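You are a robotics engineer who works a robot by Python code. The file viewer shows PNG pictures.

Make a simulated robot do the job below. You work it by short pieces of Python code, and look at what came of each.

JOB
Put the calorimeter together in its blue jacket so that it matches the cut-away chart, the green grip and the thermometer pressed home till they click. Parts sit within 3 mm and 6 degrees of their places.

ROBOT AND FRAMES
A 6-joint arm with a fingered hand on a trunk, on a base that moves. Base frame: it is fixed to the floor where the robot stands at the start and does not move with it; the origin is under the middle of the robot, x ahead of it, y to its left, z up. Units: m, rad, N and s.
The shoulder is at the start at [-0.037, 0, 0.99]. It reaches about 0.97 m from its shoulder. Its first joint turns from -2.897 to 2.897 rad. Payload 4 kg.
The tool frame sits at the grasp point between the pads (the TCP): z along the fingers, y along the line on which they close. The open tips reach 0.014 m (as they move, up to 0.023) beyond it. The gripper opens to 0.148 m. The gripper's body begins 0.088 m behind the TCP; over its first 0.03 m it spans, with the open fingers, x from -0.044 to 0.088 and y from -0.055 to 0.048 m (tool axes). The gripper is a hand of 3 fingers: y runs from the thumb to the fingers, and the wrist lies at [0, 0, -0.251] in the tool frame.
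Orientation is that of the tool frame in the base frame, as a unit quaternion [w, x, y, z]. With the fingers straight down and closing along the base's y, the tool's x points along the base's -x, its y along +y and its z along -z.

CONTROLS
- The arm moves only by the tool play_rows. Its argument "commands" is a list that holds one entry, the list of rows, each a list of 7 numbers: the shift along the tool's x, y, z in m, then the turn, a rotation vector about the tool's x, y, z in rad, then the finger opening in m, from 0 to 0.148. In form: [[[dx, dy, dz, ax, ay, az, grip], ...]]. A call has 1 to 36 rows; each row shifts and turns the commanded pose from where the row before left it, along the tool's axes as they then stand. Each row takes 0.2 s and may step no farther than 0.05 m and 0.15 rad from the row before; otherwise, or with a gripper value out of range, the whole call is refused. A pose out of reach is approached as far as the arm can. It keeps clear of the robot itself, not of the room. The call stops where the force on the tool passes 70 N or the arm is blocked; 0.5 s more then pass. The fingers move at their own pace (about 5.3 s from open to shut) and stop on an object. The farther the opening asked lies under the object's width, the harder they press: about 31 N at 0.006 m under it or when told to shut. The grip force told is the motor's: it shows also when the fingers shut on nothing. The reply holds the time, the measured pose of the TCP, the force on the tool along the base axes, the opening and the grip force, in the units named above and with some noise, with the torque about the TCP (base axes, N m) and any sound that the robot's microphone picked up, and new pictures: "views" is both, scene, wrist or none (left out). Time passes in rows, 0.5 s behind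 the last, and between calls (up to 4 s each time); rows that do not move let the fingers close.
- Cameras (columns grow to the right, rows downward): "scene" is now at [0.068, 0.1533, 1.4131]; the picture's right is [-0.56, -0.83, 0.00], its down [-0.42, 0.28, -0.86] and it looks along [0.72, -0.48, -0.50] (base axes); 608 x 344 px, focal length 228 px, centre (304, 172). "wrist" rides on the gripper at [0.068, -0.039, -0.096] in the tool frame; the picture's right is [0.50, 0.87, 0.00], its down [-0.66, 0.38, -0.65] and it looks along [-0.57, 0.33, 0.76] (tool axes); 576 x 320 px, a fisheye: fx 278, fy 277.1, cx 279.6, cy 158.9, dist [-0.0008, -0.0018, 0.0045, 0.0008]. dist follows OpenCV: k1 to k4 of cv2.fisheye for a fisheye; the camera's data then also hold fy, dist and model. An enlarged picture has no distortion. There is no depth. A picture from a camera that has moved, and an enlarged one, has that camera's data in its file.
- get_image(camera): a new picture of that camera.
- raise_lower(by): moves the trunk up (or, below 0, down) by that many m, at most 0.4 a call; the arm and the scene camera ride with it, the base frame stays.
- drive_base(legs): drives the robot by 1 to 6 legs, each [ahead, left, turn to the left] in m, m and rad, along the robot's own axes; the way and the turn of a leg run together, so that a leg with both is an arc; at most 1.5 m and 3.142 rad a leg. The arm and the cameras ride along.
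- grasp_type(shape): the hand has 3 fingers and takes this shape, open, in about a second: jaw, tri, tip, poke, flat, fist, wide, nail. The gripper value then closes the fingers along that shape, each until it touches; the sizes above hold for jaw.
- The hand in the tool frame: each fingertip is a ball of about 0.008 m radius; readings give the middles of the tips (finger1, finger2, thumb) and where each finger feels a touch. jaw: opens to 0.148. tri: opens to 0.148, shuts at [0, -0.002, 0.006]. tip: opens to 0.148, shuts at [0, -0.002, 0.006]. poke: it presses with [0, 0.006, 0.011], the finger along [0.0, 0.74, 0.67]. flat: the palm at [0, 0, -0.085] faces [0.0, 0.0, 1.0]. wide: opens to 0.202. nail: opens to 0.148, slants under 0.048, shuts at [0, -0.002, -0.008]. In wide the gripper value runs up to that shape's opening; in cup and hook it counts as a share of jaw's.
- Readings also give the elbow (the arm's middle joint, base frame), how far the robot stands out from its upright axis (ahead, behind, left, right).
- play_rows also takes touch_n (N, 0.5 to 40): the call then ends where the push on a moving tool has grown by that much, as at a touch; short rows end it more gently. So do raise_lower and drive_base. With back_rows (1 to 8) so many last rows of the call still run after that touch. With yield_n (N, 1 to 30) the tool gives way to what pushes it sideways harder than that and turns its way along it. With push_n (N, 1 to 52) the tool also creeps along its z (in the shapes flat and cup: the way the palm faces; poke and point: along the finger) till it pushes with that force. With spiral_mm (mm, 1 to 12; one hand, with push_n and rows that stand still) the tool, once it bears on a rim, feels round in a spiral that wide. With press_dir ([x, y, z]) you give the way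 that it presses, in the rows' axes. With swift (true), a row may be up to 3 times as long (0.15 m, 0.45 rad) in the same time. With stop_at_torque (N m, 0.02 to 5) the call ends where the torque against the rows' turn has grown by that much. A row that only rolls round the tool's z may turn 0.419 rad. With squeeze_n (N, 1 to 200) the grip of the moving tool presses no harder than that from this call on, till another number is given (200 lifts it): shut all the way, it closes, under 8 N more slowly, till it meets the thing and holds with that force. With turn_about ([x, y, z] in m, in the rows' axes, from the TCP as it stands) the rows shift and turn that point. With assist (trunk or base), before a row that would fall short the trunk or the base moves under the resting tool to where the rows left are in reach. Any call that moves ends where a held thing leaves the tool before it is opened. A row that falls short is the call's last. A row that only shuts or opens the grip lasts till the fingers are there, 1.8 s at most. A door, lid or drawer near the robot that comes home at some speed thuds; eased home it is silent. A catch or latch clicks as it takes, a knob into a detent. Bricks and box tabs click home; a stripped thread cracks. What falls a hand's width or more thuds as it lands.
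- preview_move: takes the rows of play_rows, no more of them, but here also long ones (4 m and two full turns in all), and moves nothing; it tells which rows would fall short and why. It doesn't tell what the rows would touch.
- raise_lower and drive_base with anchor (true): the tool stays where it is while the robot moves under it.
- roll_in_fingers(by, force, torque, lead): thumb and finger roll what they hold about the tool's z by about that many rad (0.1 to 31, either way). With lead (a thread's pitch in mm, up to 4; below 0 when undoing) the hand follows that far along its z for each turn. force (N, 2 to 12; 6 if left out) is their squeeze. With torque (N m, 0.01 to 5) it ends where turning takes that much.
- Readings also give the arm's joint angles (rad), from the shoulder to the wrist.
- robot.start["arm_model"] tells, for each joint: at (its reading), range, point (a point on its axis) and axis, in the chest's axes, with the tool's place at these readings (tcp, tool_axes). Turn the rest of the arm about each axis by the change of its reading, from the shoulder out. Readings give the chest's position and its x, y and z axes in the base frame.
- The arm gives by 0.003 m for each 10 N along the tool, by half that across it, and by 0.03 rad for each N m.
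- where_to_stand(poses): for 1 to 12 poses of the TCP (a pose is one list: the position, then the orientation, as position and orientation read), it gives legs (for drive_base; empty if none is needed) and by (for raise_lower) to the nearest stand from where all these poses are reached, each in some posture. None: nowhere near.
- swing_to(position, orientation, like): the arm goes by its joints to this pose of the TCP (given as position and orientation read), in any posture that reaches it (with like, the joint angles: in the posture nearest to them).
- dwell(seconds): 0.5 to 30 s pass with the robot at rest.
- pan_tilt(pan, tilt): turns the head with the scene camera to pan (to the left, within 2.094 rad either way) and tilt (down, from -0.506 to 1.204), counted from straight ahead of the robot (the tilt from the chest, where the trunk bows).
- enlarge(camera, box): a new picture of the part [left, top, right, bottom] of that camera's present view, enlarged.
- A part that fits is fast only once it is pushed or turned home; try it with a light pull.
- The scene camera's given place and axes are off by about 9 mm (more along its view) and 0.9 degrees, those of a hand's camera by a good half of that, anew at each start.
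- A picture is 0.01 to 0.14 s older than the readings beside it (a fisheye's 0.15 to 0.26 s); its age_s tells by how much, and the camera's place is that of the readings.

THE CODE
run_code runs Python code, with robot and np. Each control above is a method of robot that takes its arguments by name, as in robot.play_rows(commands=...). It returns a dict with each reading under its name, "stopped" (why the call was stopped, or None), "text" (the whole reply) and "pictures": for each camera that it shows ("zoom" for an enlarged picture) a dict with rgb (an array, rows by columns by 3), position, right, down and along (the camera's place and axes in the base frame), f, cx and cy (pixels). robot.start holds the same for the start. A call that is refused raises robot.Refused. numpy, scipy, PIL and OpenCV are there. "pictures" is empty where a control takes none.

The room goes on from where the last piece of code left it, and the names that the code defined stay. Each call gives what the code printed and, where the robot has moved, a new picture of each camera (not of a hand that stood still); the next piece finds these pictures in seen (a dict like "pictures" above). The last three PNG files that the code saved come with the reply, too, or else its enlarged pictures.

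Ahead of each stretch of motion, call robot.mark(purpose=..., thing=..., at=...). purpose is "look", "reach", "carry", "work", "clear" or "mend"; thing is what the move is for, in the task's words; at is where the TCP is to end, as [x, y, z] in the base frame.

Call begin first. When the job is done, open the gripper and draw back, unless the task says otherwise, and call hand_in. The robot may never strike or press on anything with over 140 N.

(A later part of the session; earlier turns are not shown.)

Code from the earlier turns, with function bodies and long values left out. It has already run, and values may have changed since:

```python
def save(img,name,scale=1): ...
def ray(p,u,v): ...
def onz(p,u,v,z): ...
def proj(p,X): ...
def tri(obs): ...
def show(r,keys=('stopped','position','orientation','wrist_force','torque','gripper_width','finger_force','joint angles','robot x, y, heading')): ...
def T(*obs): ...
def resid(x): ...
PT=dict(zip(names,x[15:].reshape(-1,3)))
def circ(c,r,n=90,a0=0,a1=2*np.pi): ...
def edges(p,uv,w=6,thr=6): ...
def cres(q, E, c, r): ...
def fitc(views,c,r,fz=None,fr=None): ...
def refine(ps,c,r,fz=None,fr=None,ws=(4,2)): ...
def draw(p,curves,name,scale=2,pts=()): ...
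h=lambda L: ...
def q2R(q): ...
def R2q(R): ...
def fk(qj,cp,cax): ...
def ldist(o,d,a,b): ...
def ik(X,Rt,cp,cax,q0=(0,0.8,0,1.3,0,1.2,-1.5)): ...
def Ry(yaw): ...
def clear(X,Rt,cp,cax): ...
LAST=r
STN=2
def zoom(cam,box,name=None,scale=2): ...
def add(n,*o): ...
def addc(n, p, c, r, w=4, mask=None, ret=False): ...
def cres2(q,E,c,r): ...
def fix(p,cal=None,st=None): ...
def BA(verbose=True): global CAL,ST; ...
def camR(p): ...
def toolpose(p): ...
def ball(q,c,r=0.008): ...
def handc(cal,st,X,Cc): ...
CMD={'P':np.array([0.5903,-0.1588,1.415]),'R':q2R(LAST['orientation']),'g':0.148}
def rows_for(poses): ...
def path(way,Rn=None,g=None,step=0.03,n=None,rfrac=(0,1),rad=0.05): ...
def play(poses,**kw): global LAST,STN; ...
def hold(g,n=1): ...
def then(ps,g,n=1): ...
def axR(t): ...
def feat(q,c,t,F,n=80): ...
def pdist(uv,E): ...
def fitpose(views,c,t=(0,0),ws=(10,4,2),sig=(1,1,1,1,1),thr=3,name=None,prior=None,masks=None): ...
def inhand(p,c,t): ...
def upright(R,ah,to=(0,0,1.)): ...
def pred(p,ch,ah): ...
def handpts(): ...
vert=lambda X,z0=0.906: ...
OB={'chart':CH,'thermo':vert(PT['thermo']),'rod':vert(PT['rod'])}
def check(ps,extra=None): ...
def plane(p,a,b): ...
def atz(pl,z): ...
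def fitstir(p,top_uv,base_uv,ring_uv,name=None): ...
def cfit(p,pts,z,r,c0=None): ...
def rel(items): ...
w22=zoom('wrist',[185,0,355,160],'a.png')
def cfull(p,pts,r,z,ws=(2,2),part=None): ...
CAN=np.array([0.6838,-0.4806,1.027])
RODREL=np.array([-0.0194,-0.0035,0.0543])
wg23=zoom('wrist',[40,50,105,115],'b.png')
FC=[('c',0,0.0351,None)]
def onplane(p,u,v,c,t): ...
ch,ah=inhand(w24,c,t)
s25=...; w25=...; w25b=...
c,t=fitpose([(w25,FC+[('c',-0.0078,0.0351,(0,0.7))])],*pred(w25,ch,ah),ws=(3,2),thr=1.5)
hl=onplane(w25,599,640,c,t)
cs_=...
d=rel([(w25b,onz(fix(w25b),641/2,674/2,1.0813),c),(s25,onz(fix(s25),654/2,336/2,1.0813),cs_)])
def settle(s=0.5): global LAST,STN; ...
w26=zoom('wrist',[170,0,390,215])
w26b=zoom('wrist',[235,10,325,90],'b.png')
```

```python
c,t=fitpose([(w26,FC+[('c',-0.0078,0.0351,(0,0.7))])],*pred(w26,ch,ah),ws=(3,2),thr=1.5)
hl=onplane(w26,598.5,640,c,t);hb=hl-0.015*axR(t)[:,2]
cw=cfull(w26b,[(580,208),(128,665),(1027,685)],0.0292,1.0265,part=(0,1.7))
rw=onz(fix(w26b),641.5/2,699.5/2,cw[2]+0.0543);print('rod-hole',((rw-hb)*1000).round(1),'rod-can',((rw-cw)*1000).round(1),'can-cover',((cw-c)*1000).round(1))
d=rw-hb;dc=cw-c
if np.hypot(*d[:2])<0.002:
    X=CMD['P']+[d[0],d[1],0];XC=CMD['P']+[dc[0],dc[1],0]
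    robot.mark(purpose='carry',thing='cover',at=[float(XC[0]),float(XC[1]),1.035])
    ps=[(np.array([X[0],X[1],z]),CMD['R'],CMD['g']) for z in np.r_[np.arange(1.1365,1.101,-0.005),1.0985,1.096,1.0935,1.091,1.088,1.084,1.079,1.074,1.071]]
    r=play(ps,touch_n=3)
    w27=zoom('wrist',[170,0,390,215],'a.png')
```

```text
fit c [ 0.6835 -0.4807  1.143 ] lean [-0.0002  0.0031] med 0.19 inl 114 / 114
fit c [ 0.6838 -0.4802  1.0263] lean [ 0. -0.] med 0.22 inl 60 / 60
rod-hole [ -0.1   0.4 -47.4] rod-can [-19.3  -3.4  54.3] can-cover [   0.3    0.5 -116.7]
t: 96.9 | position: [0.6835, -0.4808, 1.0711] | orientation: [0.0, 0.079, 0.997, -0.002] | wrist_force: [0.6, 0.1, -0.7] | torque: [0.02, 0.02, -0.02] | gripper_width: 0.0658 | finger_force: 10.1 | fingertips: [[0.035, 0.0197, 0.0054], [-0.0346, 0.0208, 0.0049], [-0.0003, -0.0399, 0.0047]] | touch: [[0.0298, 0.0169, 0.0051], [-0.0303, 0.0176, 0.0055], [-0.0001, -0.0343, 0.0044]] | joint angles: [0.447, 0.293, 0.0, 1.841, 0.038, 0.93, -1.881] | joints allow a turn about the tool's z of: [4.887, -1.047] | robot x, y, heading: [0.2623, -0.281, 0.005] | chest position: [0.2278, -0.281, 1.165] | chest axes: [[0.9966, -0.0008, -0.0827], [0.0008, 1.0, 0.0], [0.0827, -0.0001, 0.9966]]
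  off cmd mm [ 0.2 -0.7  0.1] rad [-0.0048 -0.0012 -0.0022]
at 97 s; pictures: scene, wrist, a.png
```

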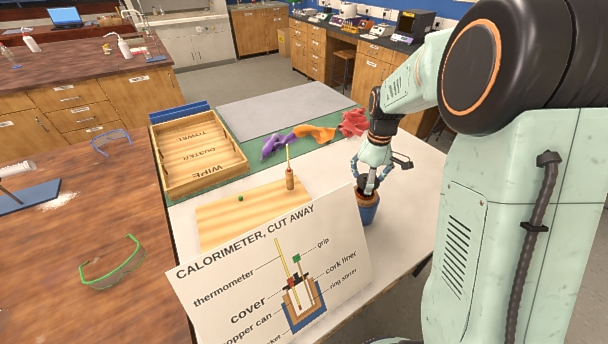

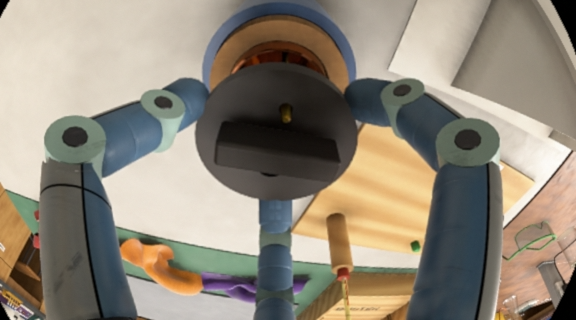

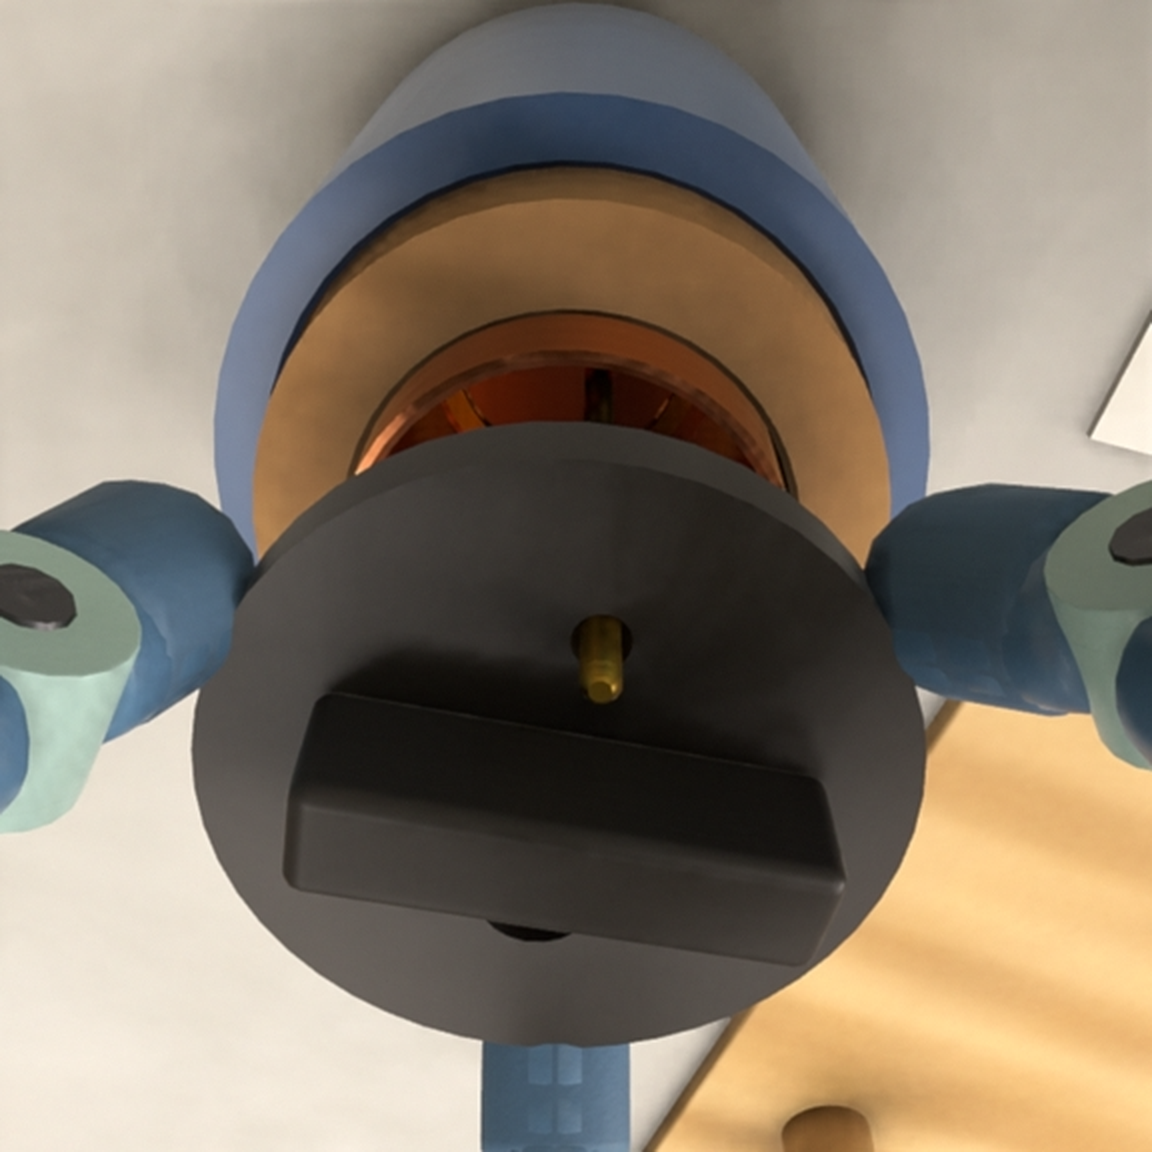

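```python
ps=[(np.array([XC[0],XC[1],z]),CMD['R'],CMD['g']) for z in np.r_[np.arange(1.066,1.045,-0.005),1.043,1.040,1.0375,1.035,1.033,1.0315]]
r=play(ps,touch_n=4)
w28=zoom('wrist',[170,0,390,215],'a.png');s28=zoom('scene',[338,165,398,221],'b.png')
c,t=fitpose([(w28,FC+[('c',-0.0078,0.0351,(0,0.7))])],*pred(w28,ch,ah),ws=(3,2),thr=1.5)
a,_=fitpose([(w28,[('c',0,0.0511,(0,1.2))])],[0.685,-0.4797,0.9985],ws=(8,4,2),sig=(1,1,1,1e-5,1e-5));print(c-a)
```

```text
t: 99.9 | position: [0.6859, -0.48, 1.0338] | orientation: [0.001, 0.079, 0.997, -0.002] | wrist_force: [0.5, 0.8, 0.3] | torque: [0.02, -0.02, 0.0] | gripper_width: 0.0661 | finger_force: 10.2 | fingertips: [[0.035, 0.0197, 0.0054], [-0.0346, 0.0208, 0.0049], [-0.0003, -0.0399, 0.0047]] | touch: [[0.0299, 0.0167, 0.0044], [-0.0302, 0.0178, 0.0046], [0.0003, -0.0346, 0.0048]] | joint angles: [0.443, 0.349, 0.0, 1.88, 0.04, 0.834, -1.883] | joints allow a turn about the tool's z of: [4.887, -1.047] | robot x, y, heading: [0.2623, -0.281, 0.005] | chest position: [0.2277, -0.2809, 1.165] | chest axes: [[0.9966, -0.0008, -0.0827], [0.0008, 1.0, 0.0], [0.0827, -0.0001, 0.9966]] | stopped in row 11: the force on the tool changed by as much as was asked; the commanded pose now lies on the row's line, as far along as the tool got
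  off cmd mm [2.2 0.1 2.3] rad [-0.005  -0.0032 -0.0022]
fit c [ 0.6848 -0.4808  1.0346] lean [ 0.0026 -0.0009] med 0.04 inl 115 / 115
fit c [ 0.6861 -0.4797  0.9986] lean [ 0. -0.] med 0.24 inl 58 / 58
[-0.00136348 -0.00115639  0.03600455]
at 100 s; pictures: scene, wrist, a.png, b.png
```

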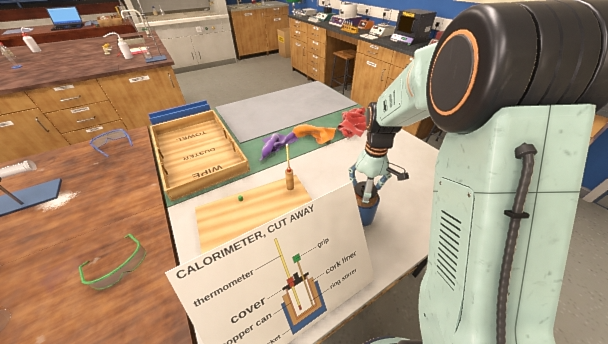

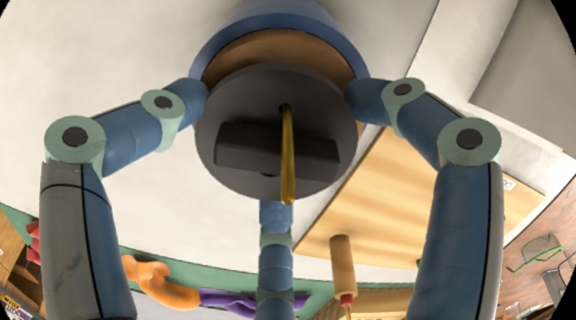

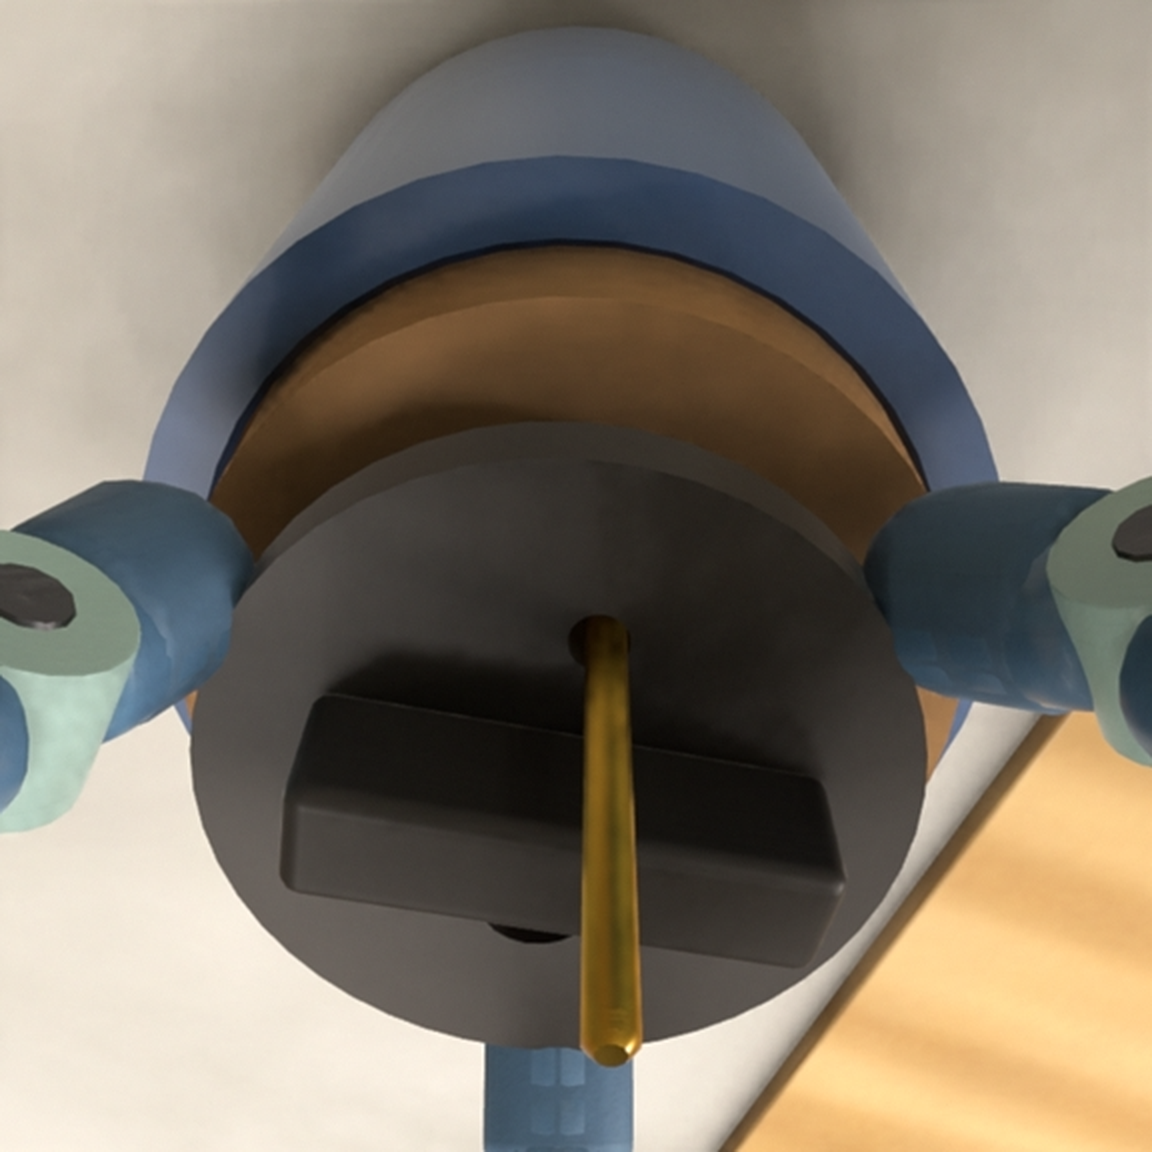

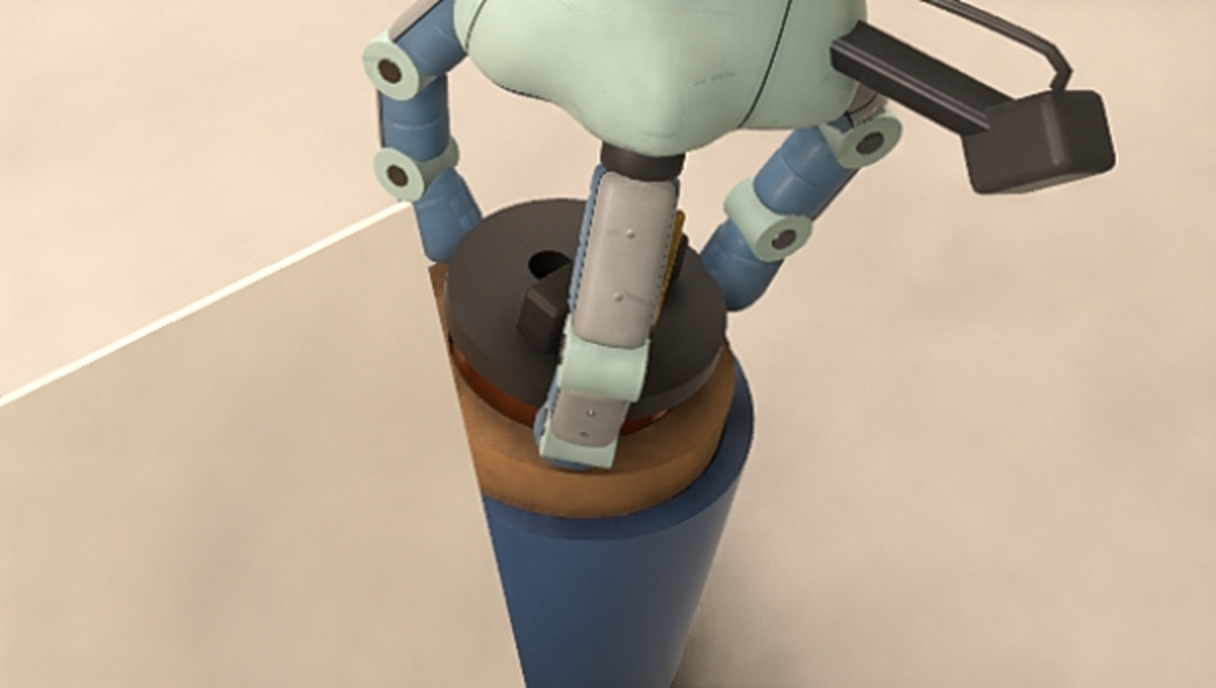

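```python
g0,r0,e=fitc([(wg23,h([(370,595),(291,650),(623,800),(560,862),(520,660),(380,790)]))],PT['grip'],0.006,fz=0.927);print(g0,r0,e)
FG=[('c',0,r0,None),('c',-0.018,0.0088,(0,1.3)),('s',-0.004,-0.017,0.0088,1),('s',-0.004,-0.017,0.0088,-1)]
print(fitc([(wg23,h([(640,391),(800,455),(900,545),(958,670),(940,722)]))],PT['grip'],0.009,fz=0.909))
CMD['P']=np.array([XC[0],XC[1],1.0335])
robot.mark(purpose='clear',thing='cover',at=[float(XC[0]),float(XC[1]),1.115])
r=play(hold(0.088)+path([[XC[0],XC[1],1.112]],g=0.088,step=0.022))
w29=zoom('wrist',[190,0,370,160],'b.png')
s29=zoom('scene',[338,165,398,221],'c.png')
G=np.array([0.9215,-0.1155,0.926])
robot.mark(purpose='reach',thing='green grip',at=[0.9215,-0.1155,0.923])
ps=path([[0.775,-0.45,1.125],[0.80,-0.17,1.06],G+[0,0,0.075],G+[0,0,0.028]],Rn=Ry(0.5),g=0.036,step=0.03,rad=0.08)
ps+=[(G+[0,0,0.025],Ry(0.5),0.036)]
if check(ps)>0.015:
    r=play(ps)
    w30=zoom('wrist',[220,60,340,180],'a.png')
```

```text
[ 0.92181105 -0.11670689  0.927     ] 0.006029491484566105 0.4189010330059427
(array([ 0.92223334, -0.11670737,  0.909     ]), np.float64(0.009304101998155857), np.float64(0.6951089183177261))
t: 102.2 | position: [0.6843, -0.4798, 1.1122] | orientation: [0.001, 0.079, 0.997, -0.003] | wrist_force: [0.6, -0.3, -0.5] | torque: [0.0, 0.01, 0.0] | gripper_width: 0.0872 | finger_force: 0.0 | fingertips: [[0.0447, 0.0257, 0.005], [-0.0452, 0.0251, 0.0064], [-0.0007, -0.0522, 0.006]] | joint angles: [0.449, 0.244, 0.0, 1.785, 0.035, 1.035, -1.878] | joints allow a turn about the tool's z of: [4.887, -1.047] | robot x, y, heading: [0.2623, -0.281, 0.005] | chest position: [0.2277, -0.2809, 1.165] | chest axes: [[0.9966, -0.0008, -0.0827], [0.0008, 1.0, 0.0], [0.0827, -0.0001, 0.9966]]
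  off cmd mm [0.6 0.3 0.2] rad [-0.0069 -0.0031 -0.0022]
clear {'chart': 0.054, 'thermo': 0.055, 'rod': 0.042} rows 20 max step 0.037 0.044
t: 106.6 | position: [0.9225, -0.1157, 0.9507] | orientation: [0.001, -0.246, 0.969, 0.001] | wrist_force: [0.5, 0.4, 0.6] | torque: [0.02, 0.0, -0.01] | gripper_width: 0.0354 | finger_force: 0.1 | fingertips: [[0.0223, 0.0132, 0.0064], [-0.0216, 0.0127, 0.0058], [-0.0005, -0.0253, 0.0054]] | joint angles: [-0.246, 1.023, 0.0, 0.857, -0.019, 1.182, -1.819] | joints allow a turn about the tool's z of: [4.712, -1.047] | robot x, y, heading: [0.2623, -0.281, 0.005] | chest position: [0.2277, -0.2809, 1.165] | chest axes: [[0.9966, -0.0008, -0.0826], [0.0008, 1.0, -0.0001], [0.0826, 0.0, 0.9966]]
  off cmd mm [ 1.  -0.2 -0.3] rad [ 0.0024 -0.0014 -0.0028]
at 107 s; pictures: scene, wrist, b.png, c.png, a.png
```

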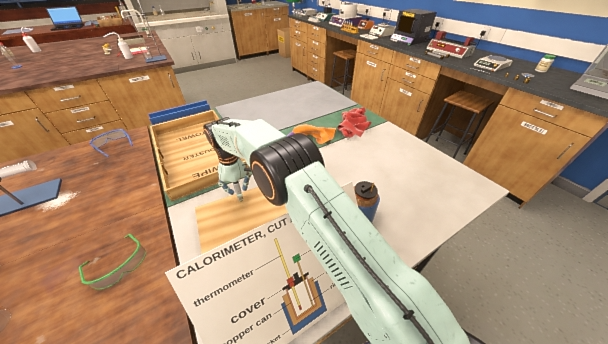

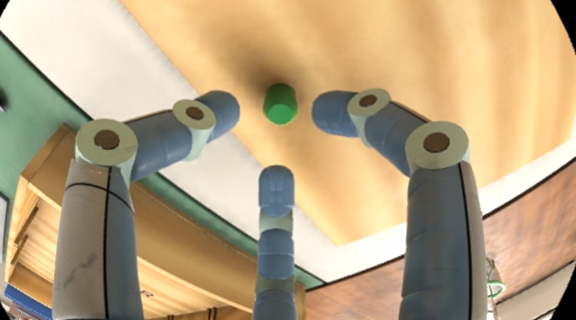

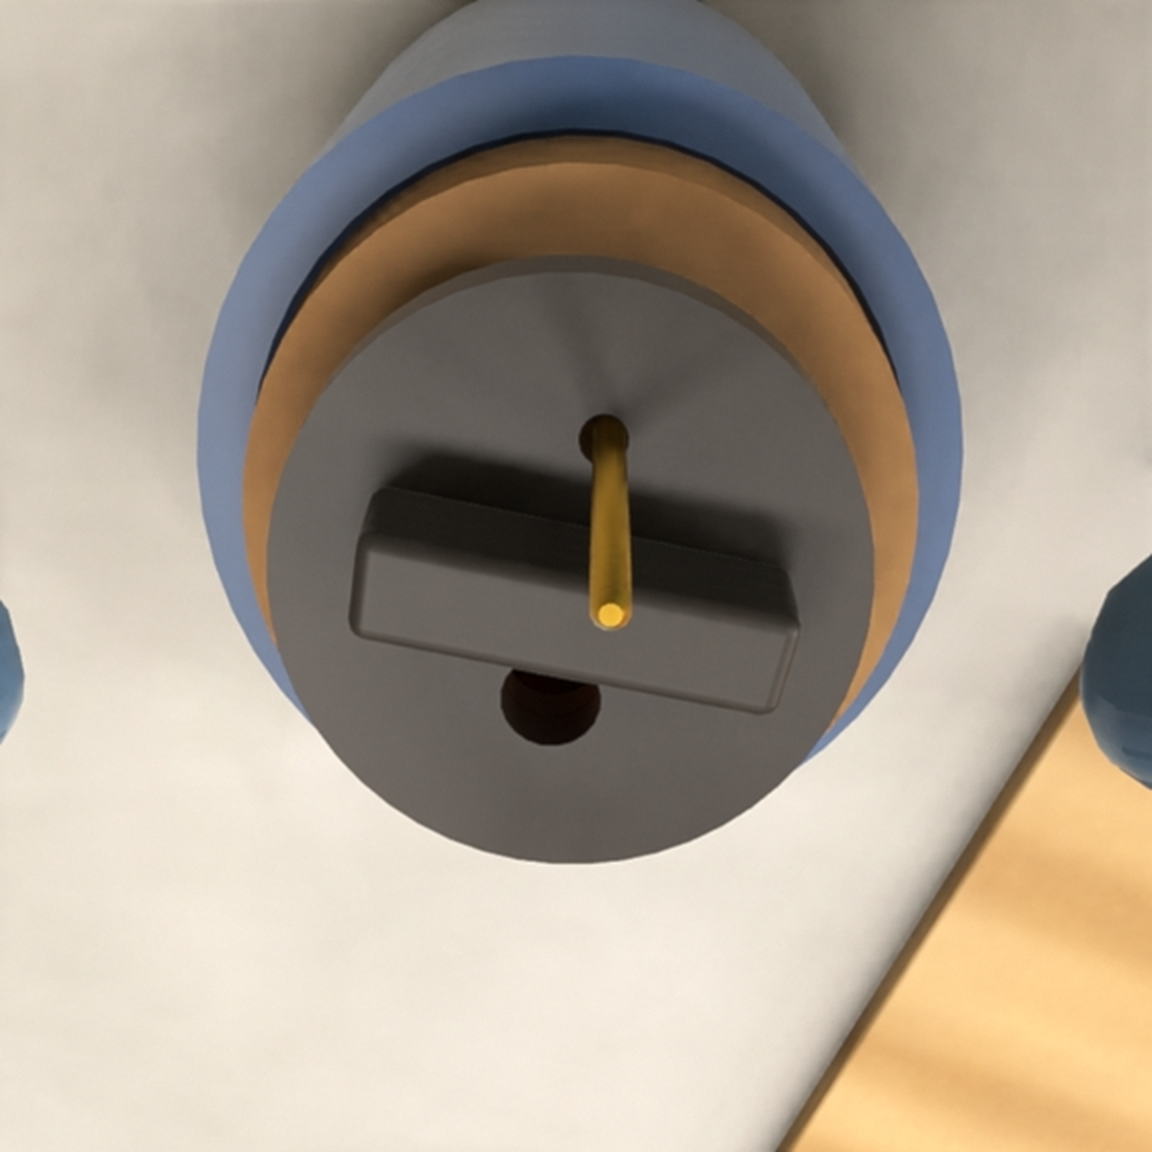

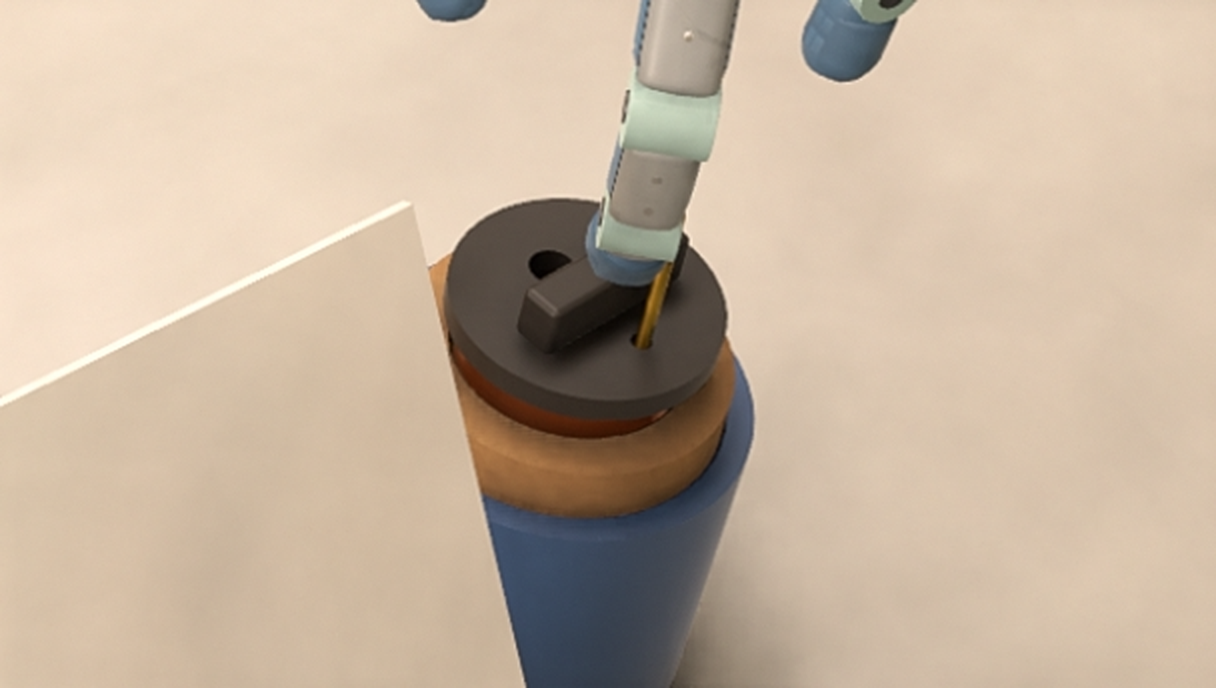

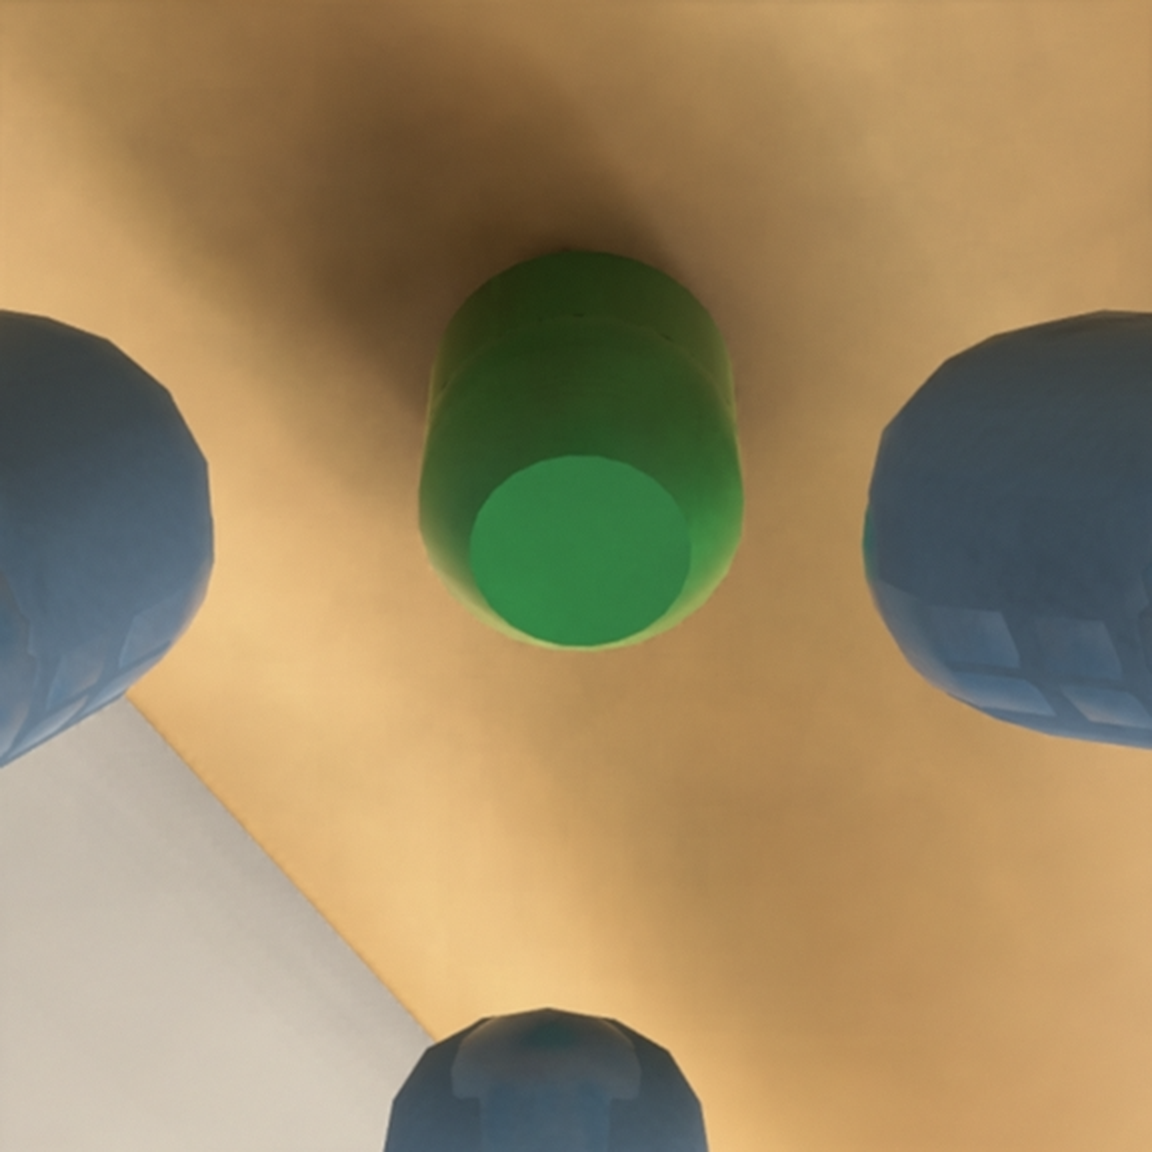

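```python
g1,r1,e=fitc([(w30,h([(582,455),(470,550),(691,550),(580,646)])),(wg23,h([(370,595),(291,650),(623,800),(560,862),(520,660),(380,790)]))],g0,0.006);print(g1,r1,e)
FG=[('c',0,0.006,None),('c',-0.018,0.009,(0,1.3)),('s',-0.004,-0.017,0.009,1),('s',-0.004,-0.017,0.009,-1)]
g2,_,_=fitc([(w30,h([(582,455),(470,550),(691,550),(580,646)]))],g0,0.006,fr=0.006)
c,t=fitpose([(w30,FG)],g2,ws=(6,3,2),thr=2,name='a.png')
c,t=fitpose([(w30,FG)],c,ws=(3,2),sig=(1,1,1,1e-5,1e-5),thr=2,name='a.png')
Pt,Rt=toolpose(w30);print(Pt,CMD['P'],c-Pt)
```

```text
[ 0.92143852 -0.11677513  0.92725749] 0.006000956746340202 0.27872118553857966
fit c [ 0.9216 -0.1166  0.926 ] lean [0.0027 0.0024] med 0.15 inl 132 / 143
fit c [ 0.9215 -0.1167  0.9262] lean [0. 0.] med 0.18 inl 129 / 139
[ 0.92325579 -0.11736414  0.95079223] [ 0.9215 -0.1155  0.951 ] [-0.00174996  0.00067446 -0.02460521]
at 107 s; pictures: a.png
```

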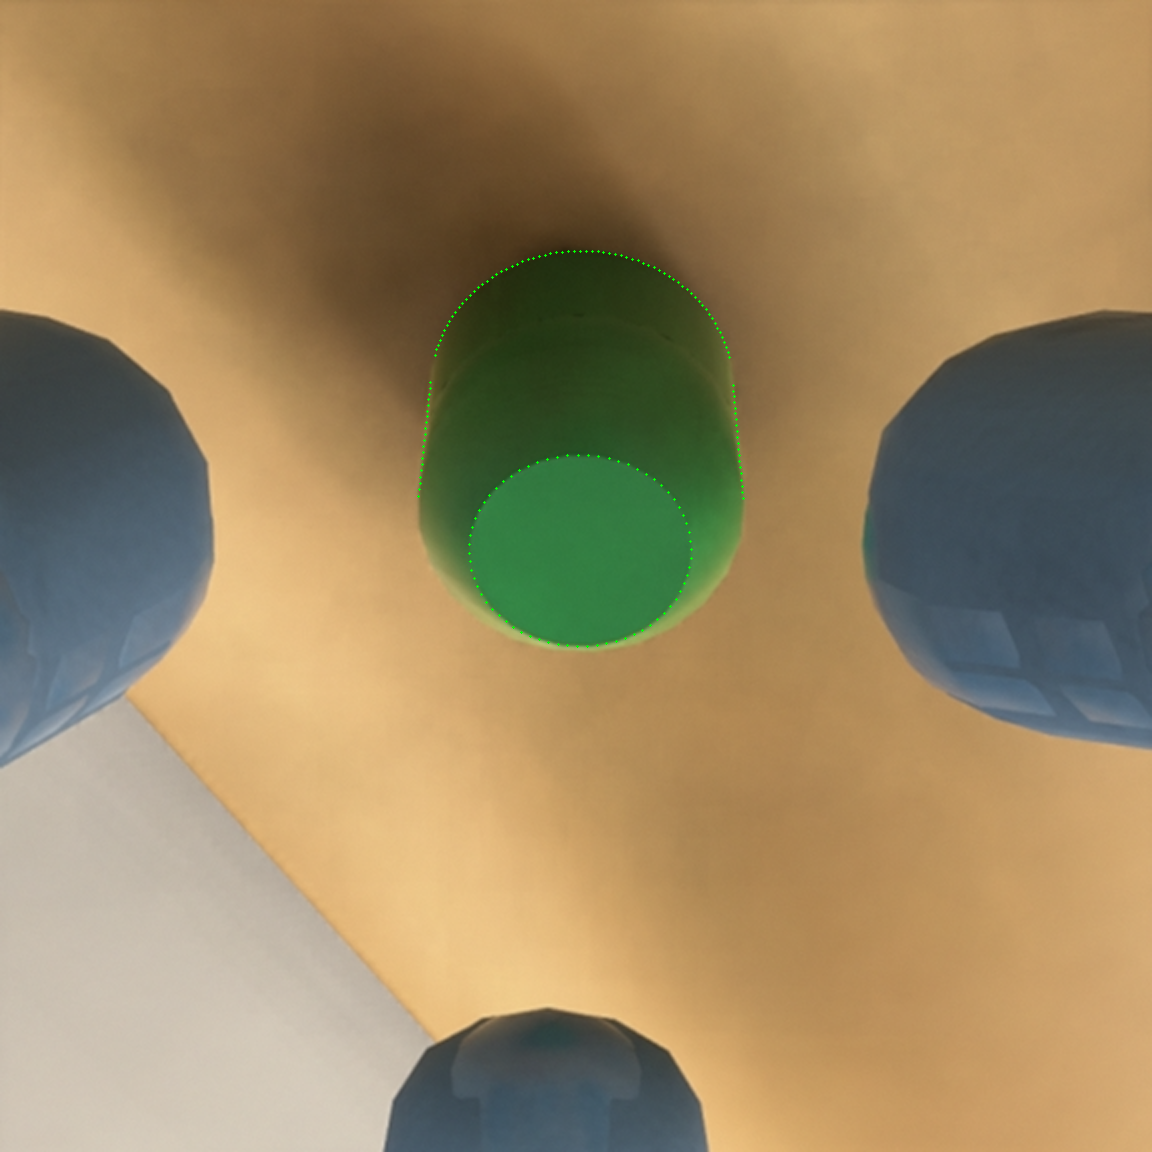

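```python
X=CMD['P']+[-0.0016,0.0007,0];X[2]=0.9235
robot.mark(purpose='reach',thing='green grip',at=X.tolist())
r=play(then(path([X],g=0.03,step=0.008),0.012,2),squeeze_n=6)
w31=zoom('wrist',[220,80,340,200])
Pt,Rt=toolpose(w31)
c,t=fitpose([(w31,FG[:2])],np.r_[Pt[:2],0.927],ws=(14,6,3,2),sig=(1,1,1,0.05,0.05),thr=2,name='a.png');print(c-Pt)
```

```text
t: 108.9 | position: [0.9207, -0.1145, 0.9236] | orientation: [0.001, -0.246, 0.969, 0.001] | wrist_force: [-1.3, 0.0, 2.9] | mean force: [-1.55, 0.0, 2.53] | torque: [0.02, 0.05, 0.01] | gripper_width: 0.0149 | finger_force: 6.2 | fingertips: [[0.0137, 0.0081, 0.006], [-0.0122, 0.0064, 0.0053], [-0.0005, -0.0143, 0.0051]] | touch: [[0.0109, 0.0057, 0.0083], [-0.0077, 0.0039, 0.0049], [0.0012, -0.0084, 0.005]] | joint angles: [-0.246, 1.052, 0.0, 0.874, -0.019, 1.133, -1.817] | joints allow a turn about the tool's z of: [4.712, -1.047] | robot x, y, heading: [0.2623, -0.281, 0.005] | chest position: [0.2273, -0.281, 1.165] | chest axes: [[0.9966, -0.0008, -0.0823], [0.0008, 1.0, 0.0], [0.0823, -0.0001, 0.9966]]
  off cmd mm [0.8 0.3 0.1] rad [ 0.0024 -0.0014 -0.0028]
fit c [ 0.9184 -0.1152  0.9275] lean [ 0.0047 -0.0035] med 0.23 inl 80 / 85
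[-0.00179725 -0.00021992  0.00391972]
at 109 s; pictures: scene, wrist, a.png
```

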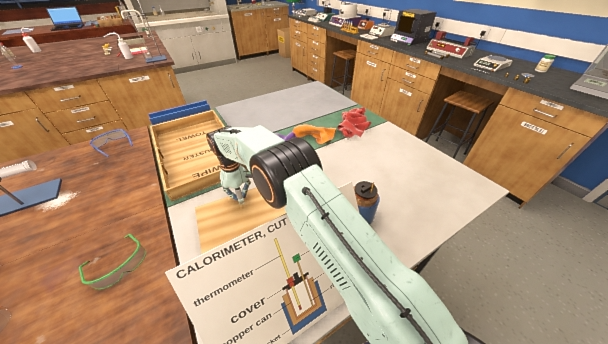

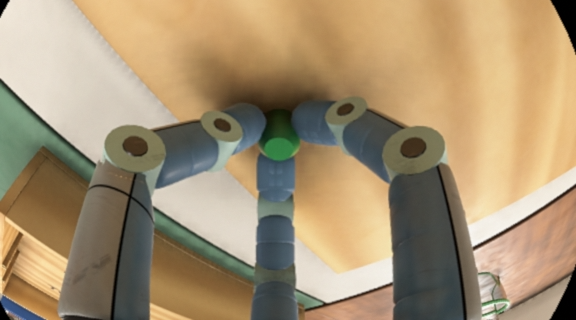

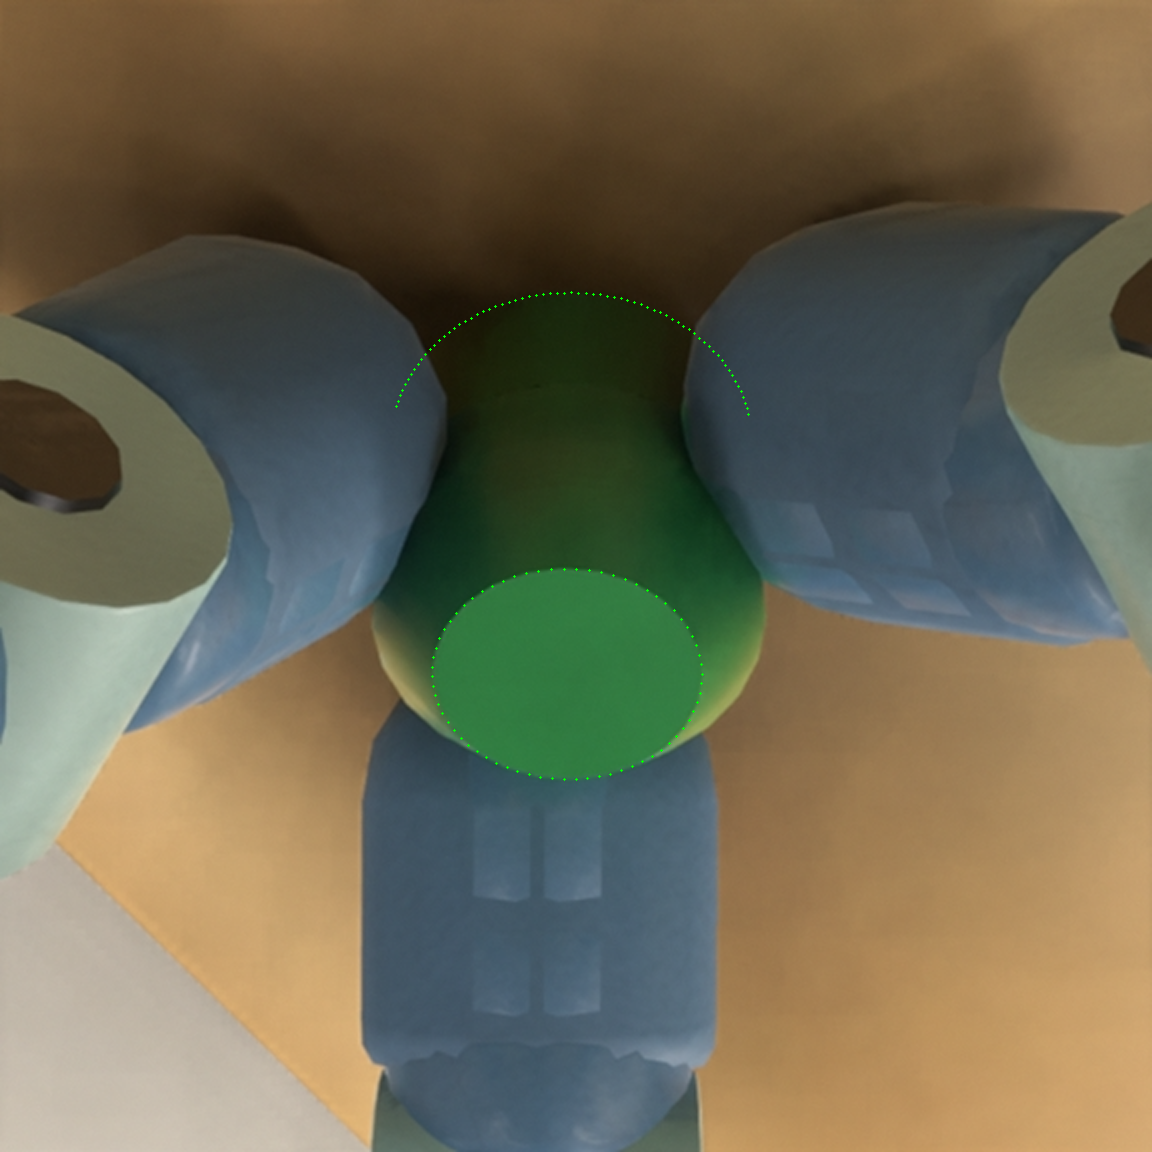

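```python
RODT=CAN+RODREL
robot.mark(purpose='carry',thing='green grip',at=[float(RODT[0]),float(RODT[1]),1.098])
r=play(path([CMD['P']+[0,0,0.018]],step=0.006),squeeze_n=16)
w32=zoom('wrist',[220,80,340,200])
Pt,Rt=toolpose(w32)
c,t=fitpose([(w32,FG[:2])],Pt+[-0.001,0,0.004],ws=(14,6,3,2),sig=(1,1,1,0.1,0.1),thr=2,name='a.png');print(c-Pt)
```

```text
t: 110.2 | position: [0.9209, -0.1158, 0.9409] | orientation: [0.002, -0.246, 0.969, 0.001] | wrist_force: [-0.9, 0.2, 0.7] | torque: [0.02, 0.0, 0.01] | gripper_width: 0.0155 | finger_force: 16.3 | fingertips: [[0.0124, 0.0073, 0.005], [-0.0106, 0.0057, 0.0045], [0.0001, -0.0131, 0.0048]] | touch: [[0.0105, 0.0045, 0.005], [-0.0076, 0.003, 0.0047], [0.0009, -0.0087, 0.0056]] | joint angles: [-0.246, 1.026, 0.0, 0.876, -0.019, 1.155, -1.817] | joints allow a turn about the tool's z of: [4.712, -1.047] | robot x, y, heading: [0.2623, -0.281, 0.005] | chest position: [0.2277, -0.2809, 1.165] | chest axes: [[0.9966, -0.0008, -0.0827], [0.0008, 1.0, 0.0], [0.0827, -0.0001, 0.9966]]
  off cmd mm [ 1.  -1.  -0.6] rad [ 0.0029 -0.0034 -0.0028]
fit c [ 0.9185 -0.117   0.9468] lean [-0.019  -0.0177] med 0.11 inl 89 / 90
[-0.0018928  -0.00042203  0.00438751]
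at 110 s; pictures: scene, wrist, a.png
```

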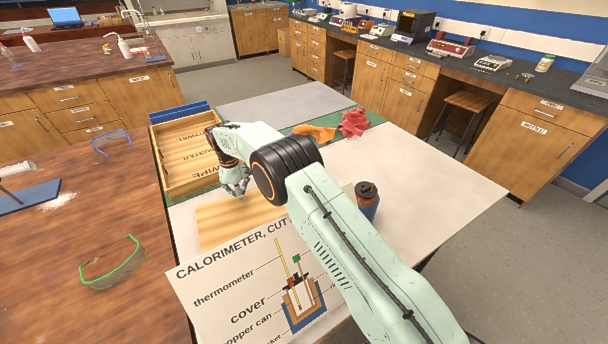

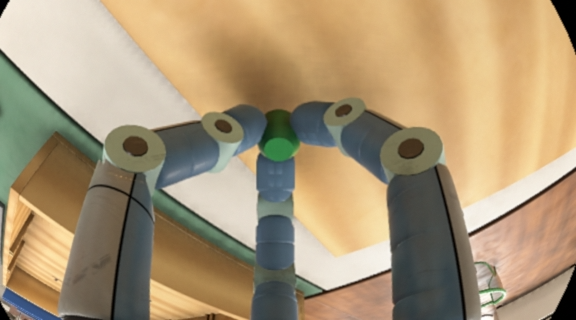

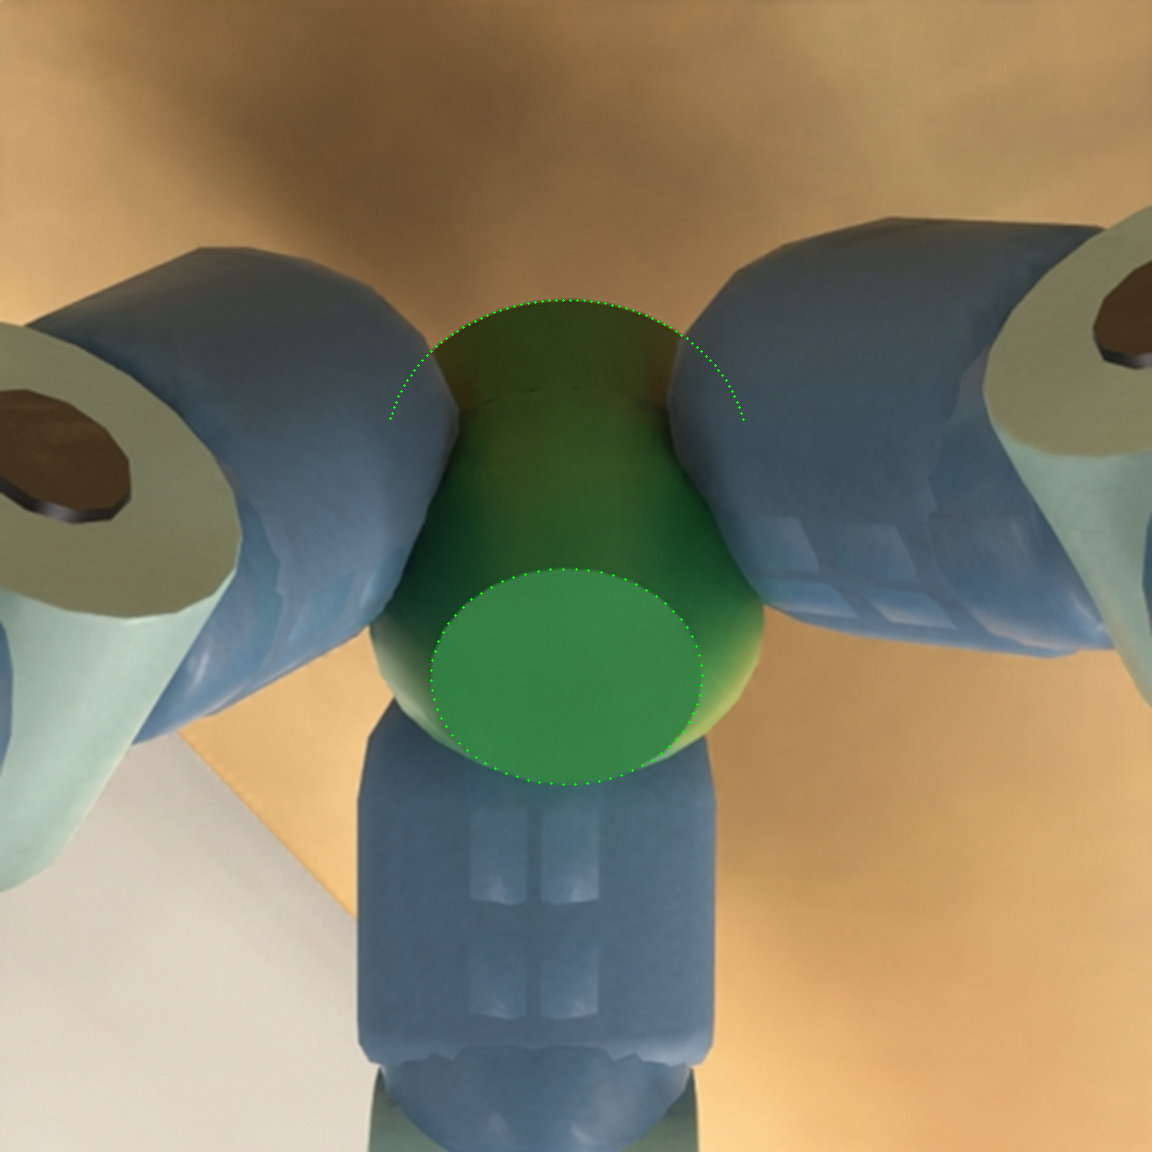

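```python
ch,ah=inhand(w32,c,t);Rn=upright(Ry(0.5),ah)
X=RODT+[0.0003,0.0008,0.018+0.017]-Rn@ch;print(X)
ps=path([CMD['P']+[0,0,0.05],[0.80,-0.17,1.07],[0.77,-0.45,1.14],X+[0,0,0.022],X],Rn=Rn,rad=0.07,step=0.028,rfrac=(0.1,0.9))
ps=then(ps,CMD['g'],2)
OB.pop('rod')
if check(ps)>0.015:
    r=play(ps)
    w33=zoom('wrist',[225,65,335,175]);s33=zoom('scene',[345,150,405,206],'b.png')
    c,t=fitpose([(w33,[FG[0],('c',-0.018,0.009,(0,0.7))])],*pred(w33,ch,ah),ws=(6,3,2),thr=2,name='a.png')
    w33b=zoom('wrist',[185,0,355,160],'c.png')
```

```text
[ 0.66650907 -0.48295673  1.1118705 ]
clear {'chart': 0.072, 'thermo': 0.068} rows 24 max step 0.034 0.002
t: 115.2 | position: [0.6667, -0.4834, 1.1126] | orientation: [-0.01, -0.248, 0.969, -0.006] | wrist_force: [-0.5, -0.3, 0.6] | mean force: [-0.2, 0.29, 0.14] | torque: [0.02, -0.01, 0.0] | gripper_width: 0.0155 | finger_force: 16.5 | fingertips: [[0.0138, 0.0078, 0.0055], [-0.0106, 0.0057, 0.0045], [0.0001, -0.0131, 0.0048]] | touch: [[0.0098, 0.0048, 0.005], [-0.0055, 0.0052, 0.0052], [0.0011, -0.0087, 0.0048]] | joint angles: [0.463, 0.218, 0.0, 1.824, 0.016, 1.033, -2.541] | joints allow a turn about the tool's z of: [5.411, -0.349] | robot x, y, heading: [0.2623, -0.281, 0.005] | chest position: [0.2275, -0.2809, 1.165] | chest axes: [[0.9966, -0.0008, -0.0825], [0.0008, 1.0, -0.0001], [0.0825, 0.0, 0.9966]]
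  off cmd mm [ 0.2 -0.4  0.7] rad [-0.002  -0.0019  0.0011]
fit c [ 0.6652 -0.4842  1.1166] lean [-0.0039 -0.0002] med 0.14 inl 108 / 109
at 115 s; pictures: scene, wrist, b.png, a.png, c.png
```

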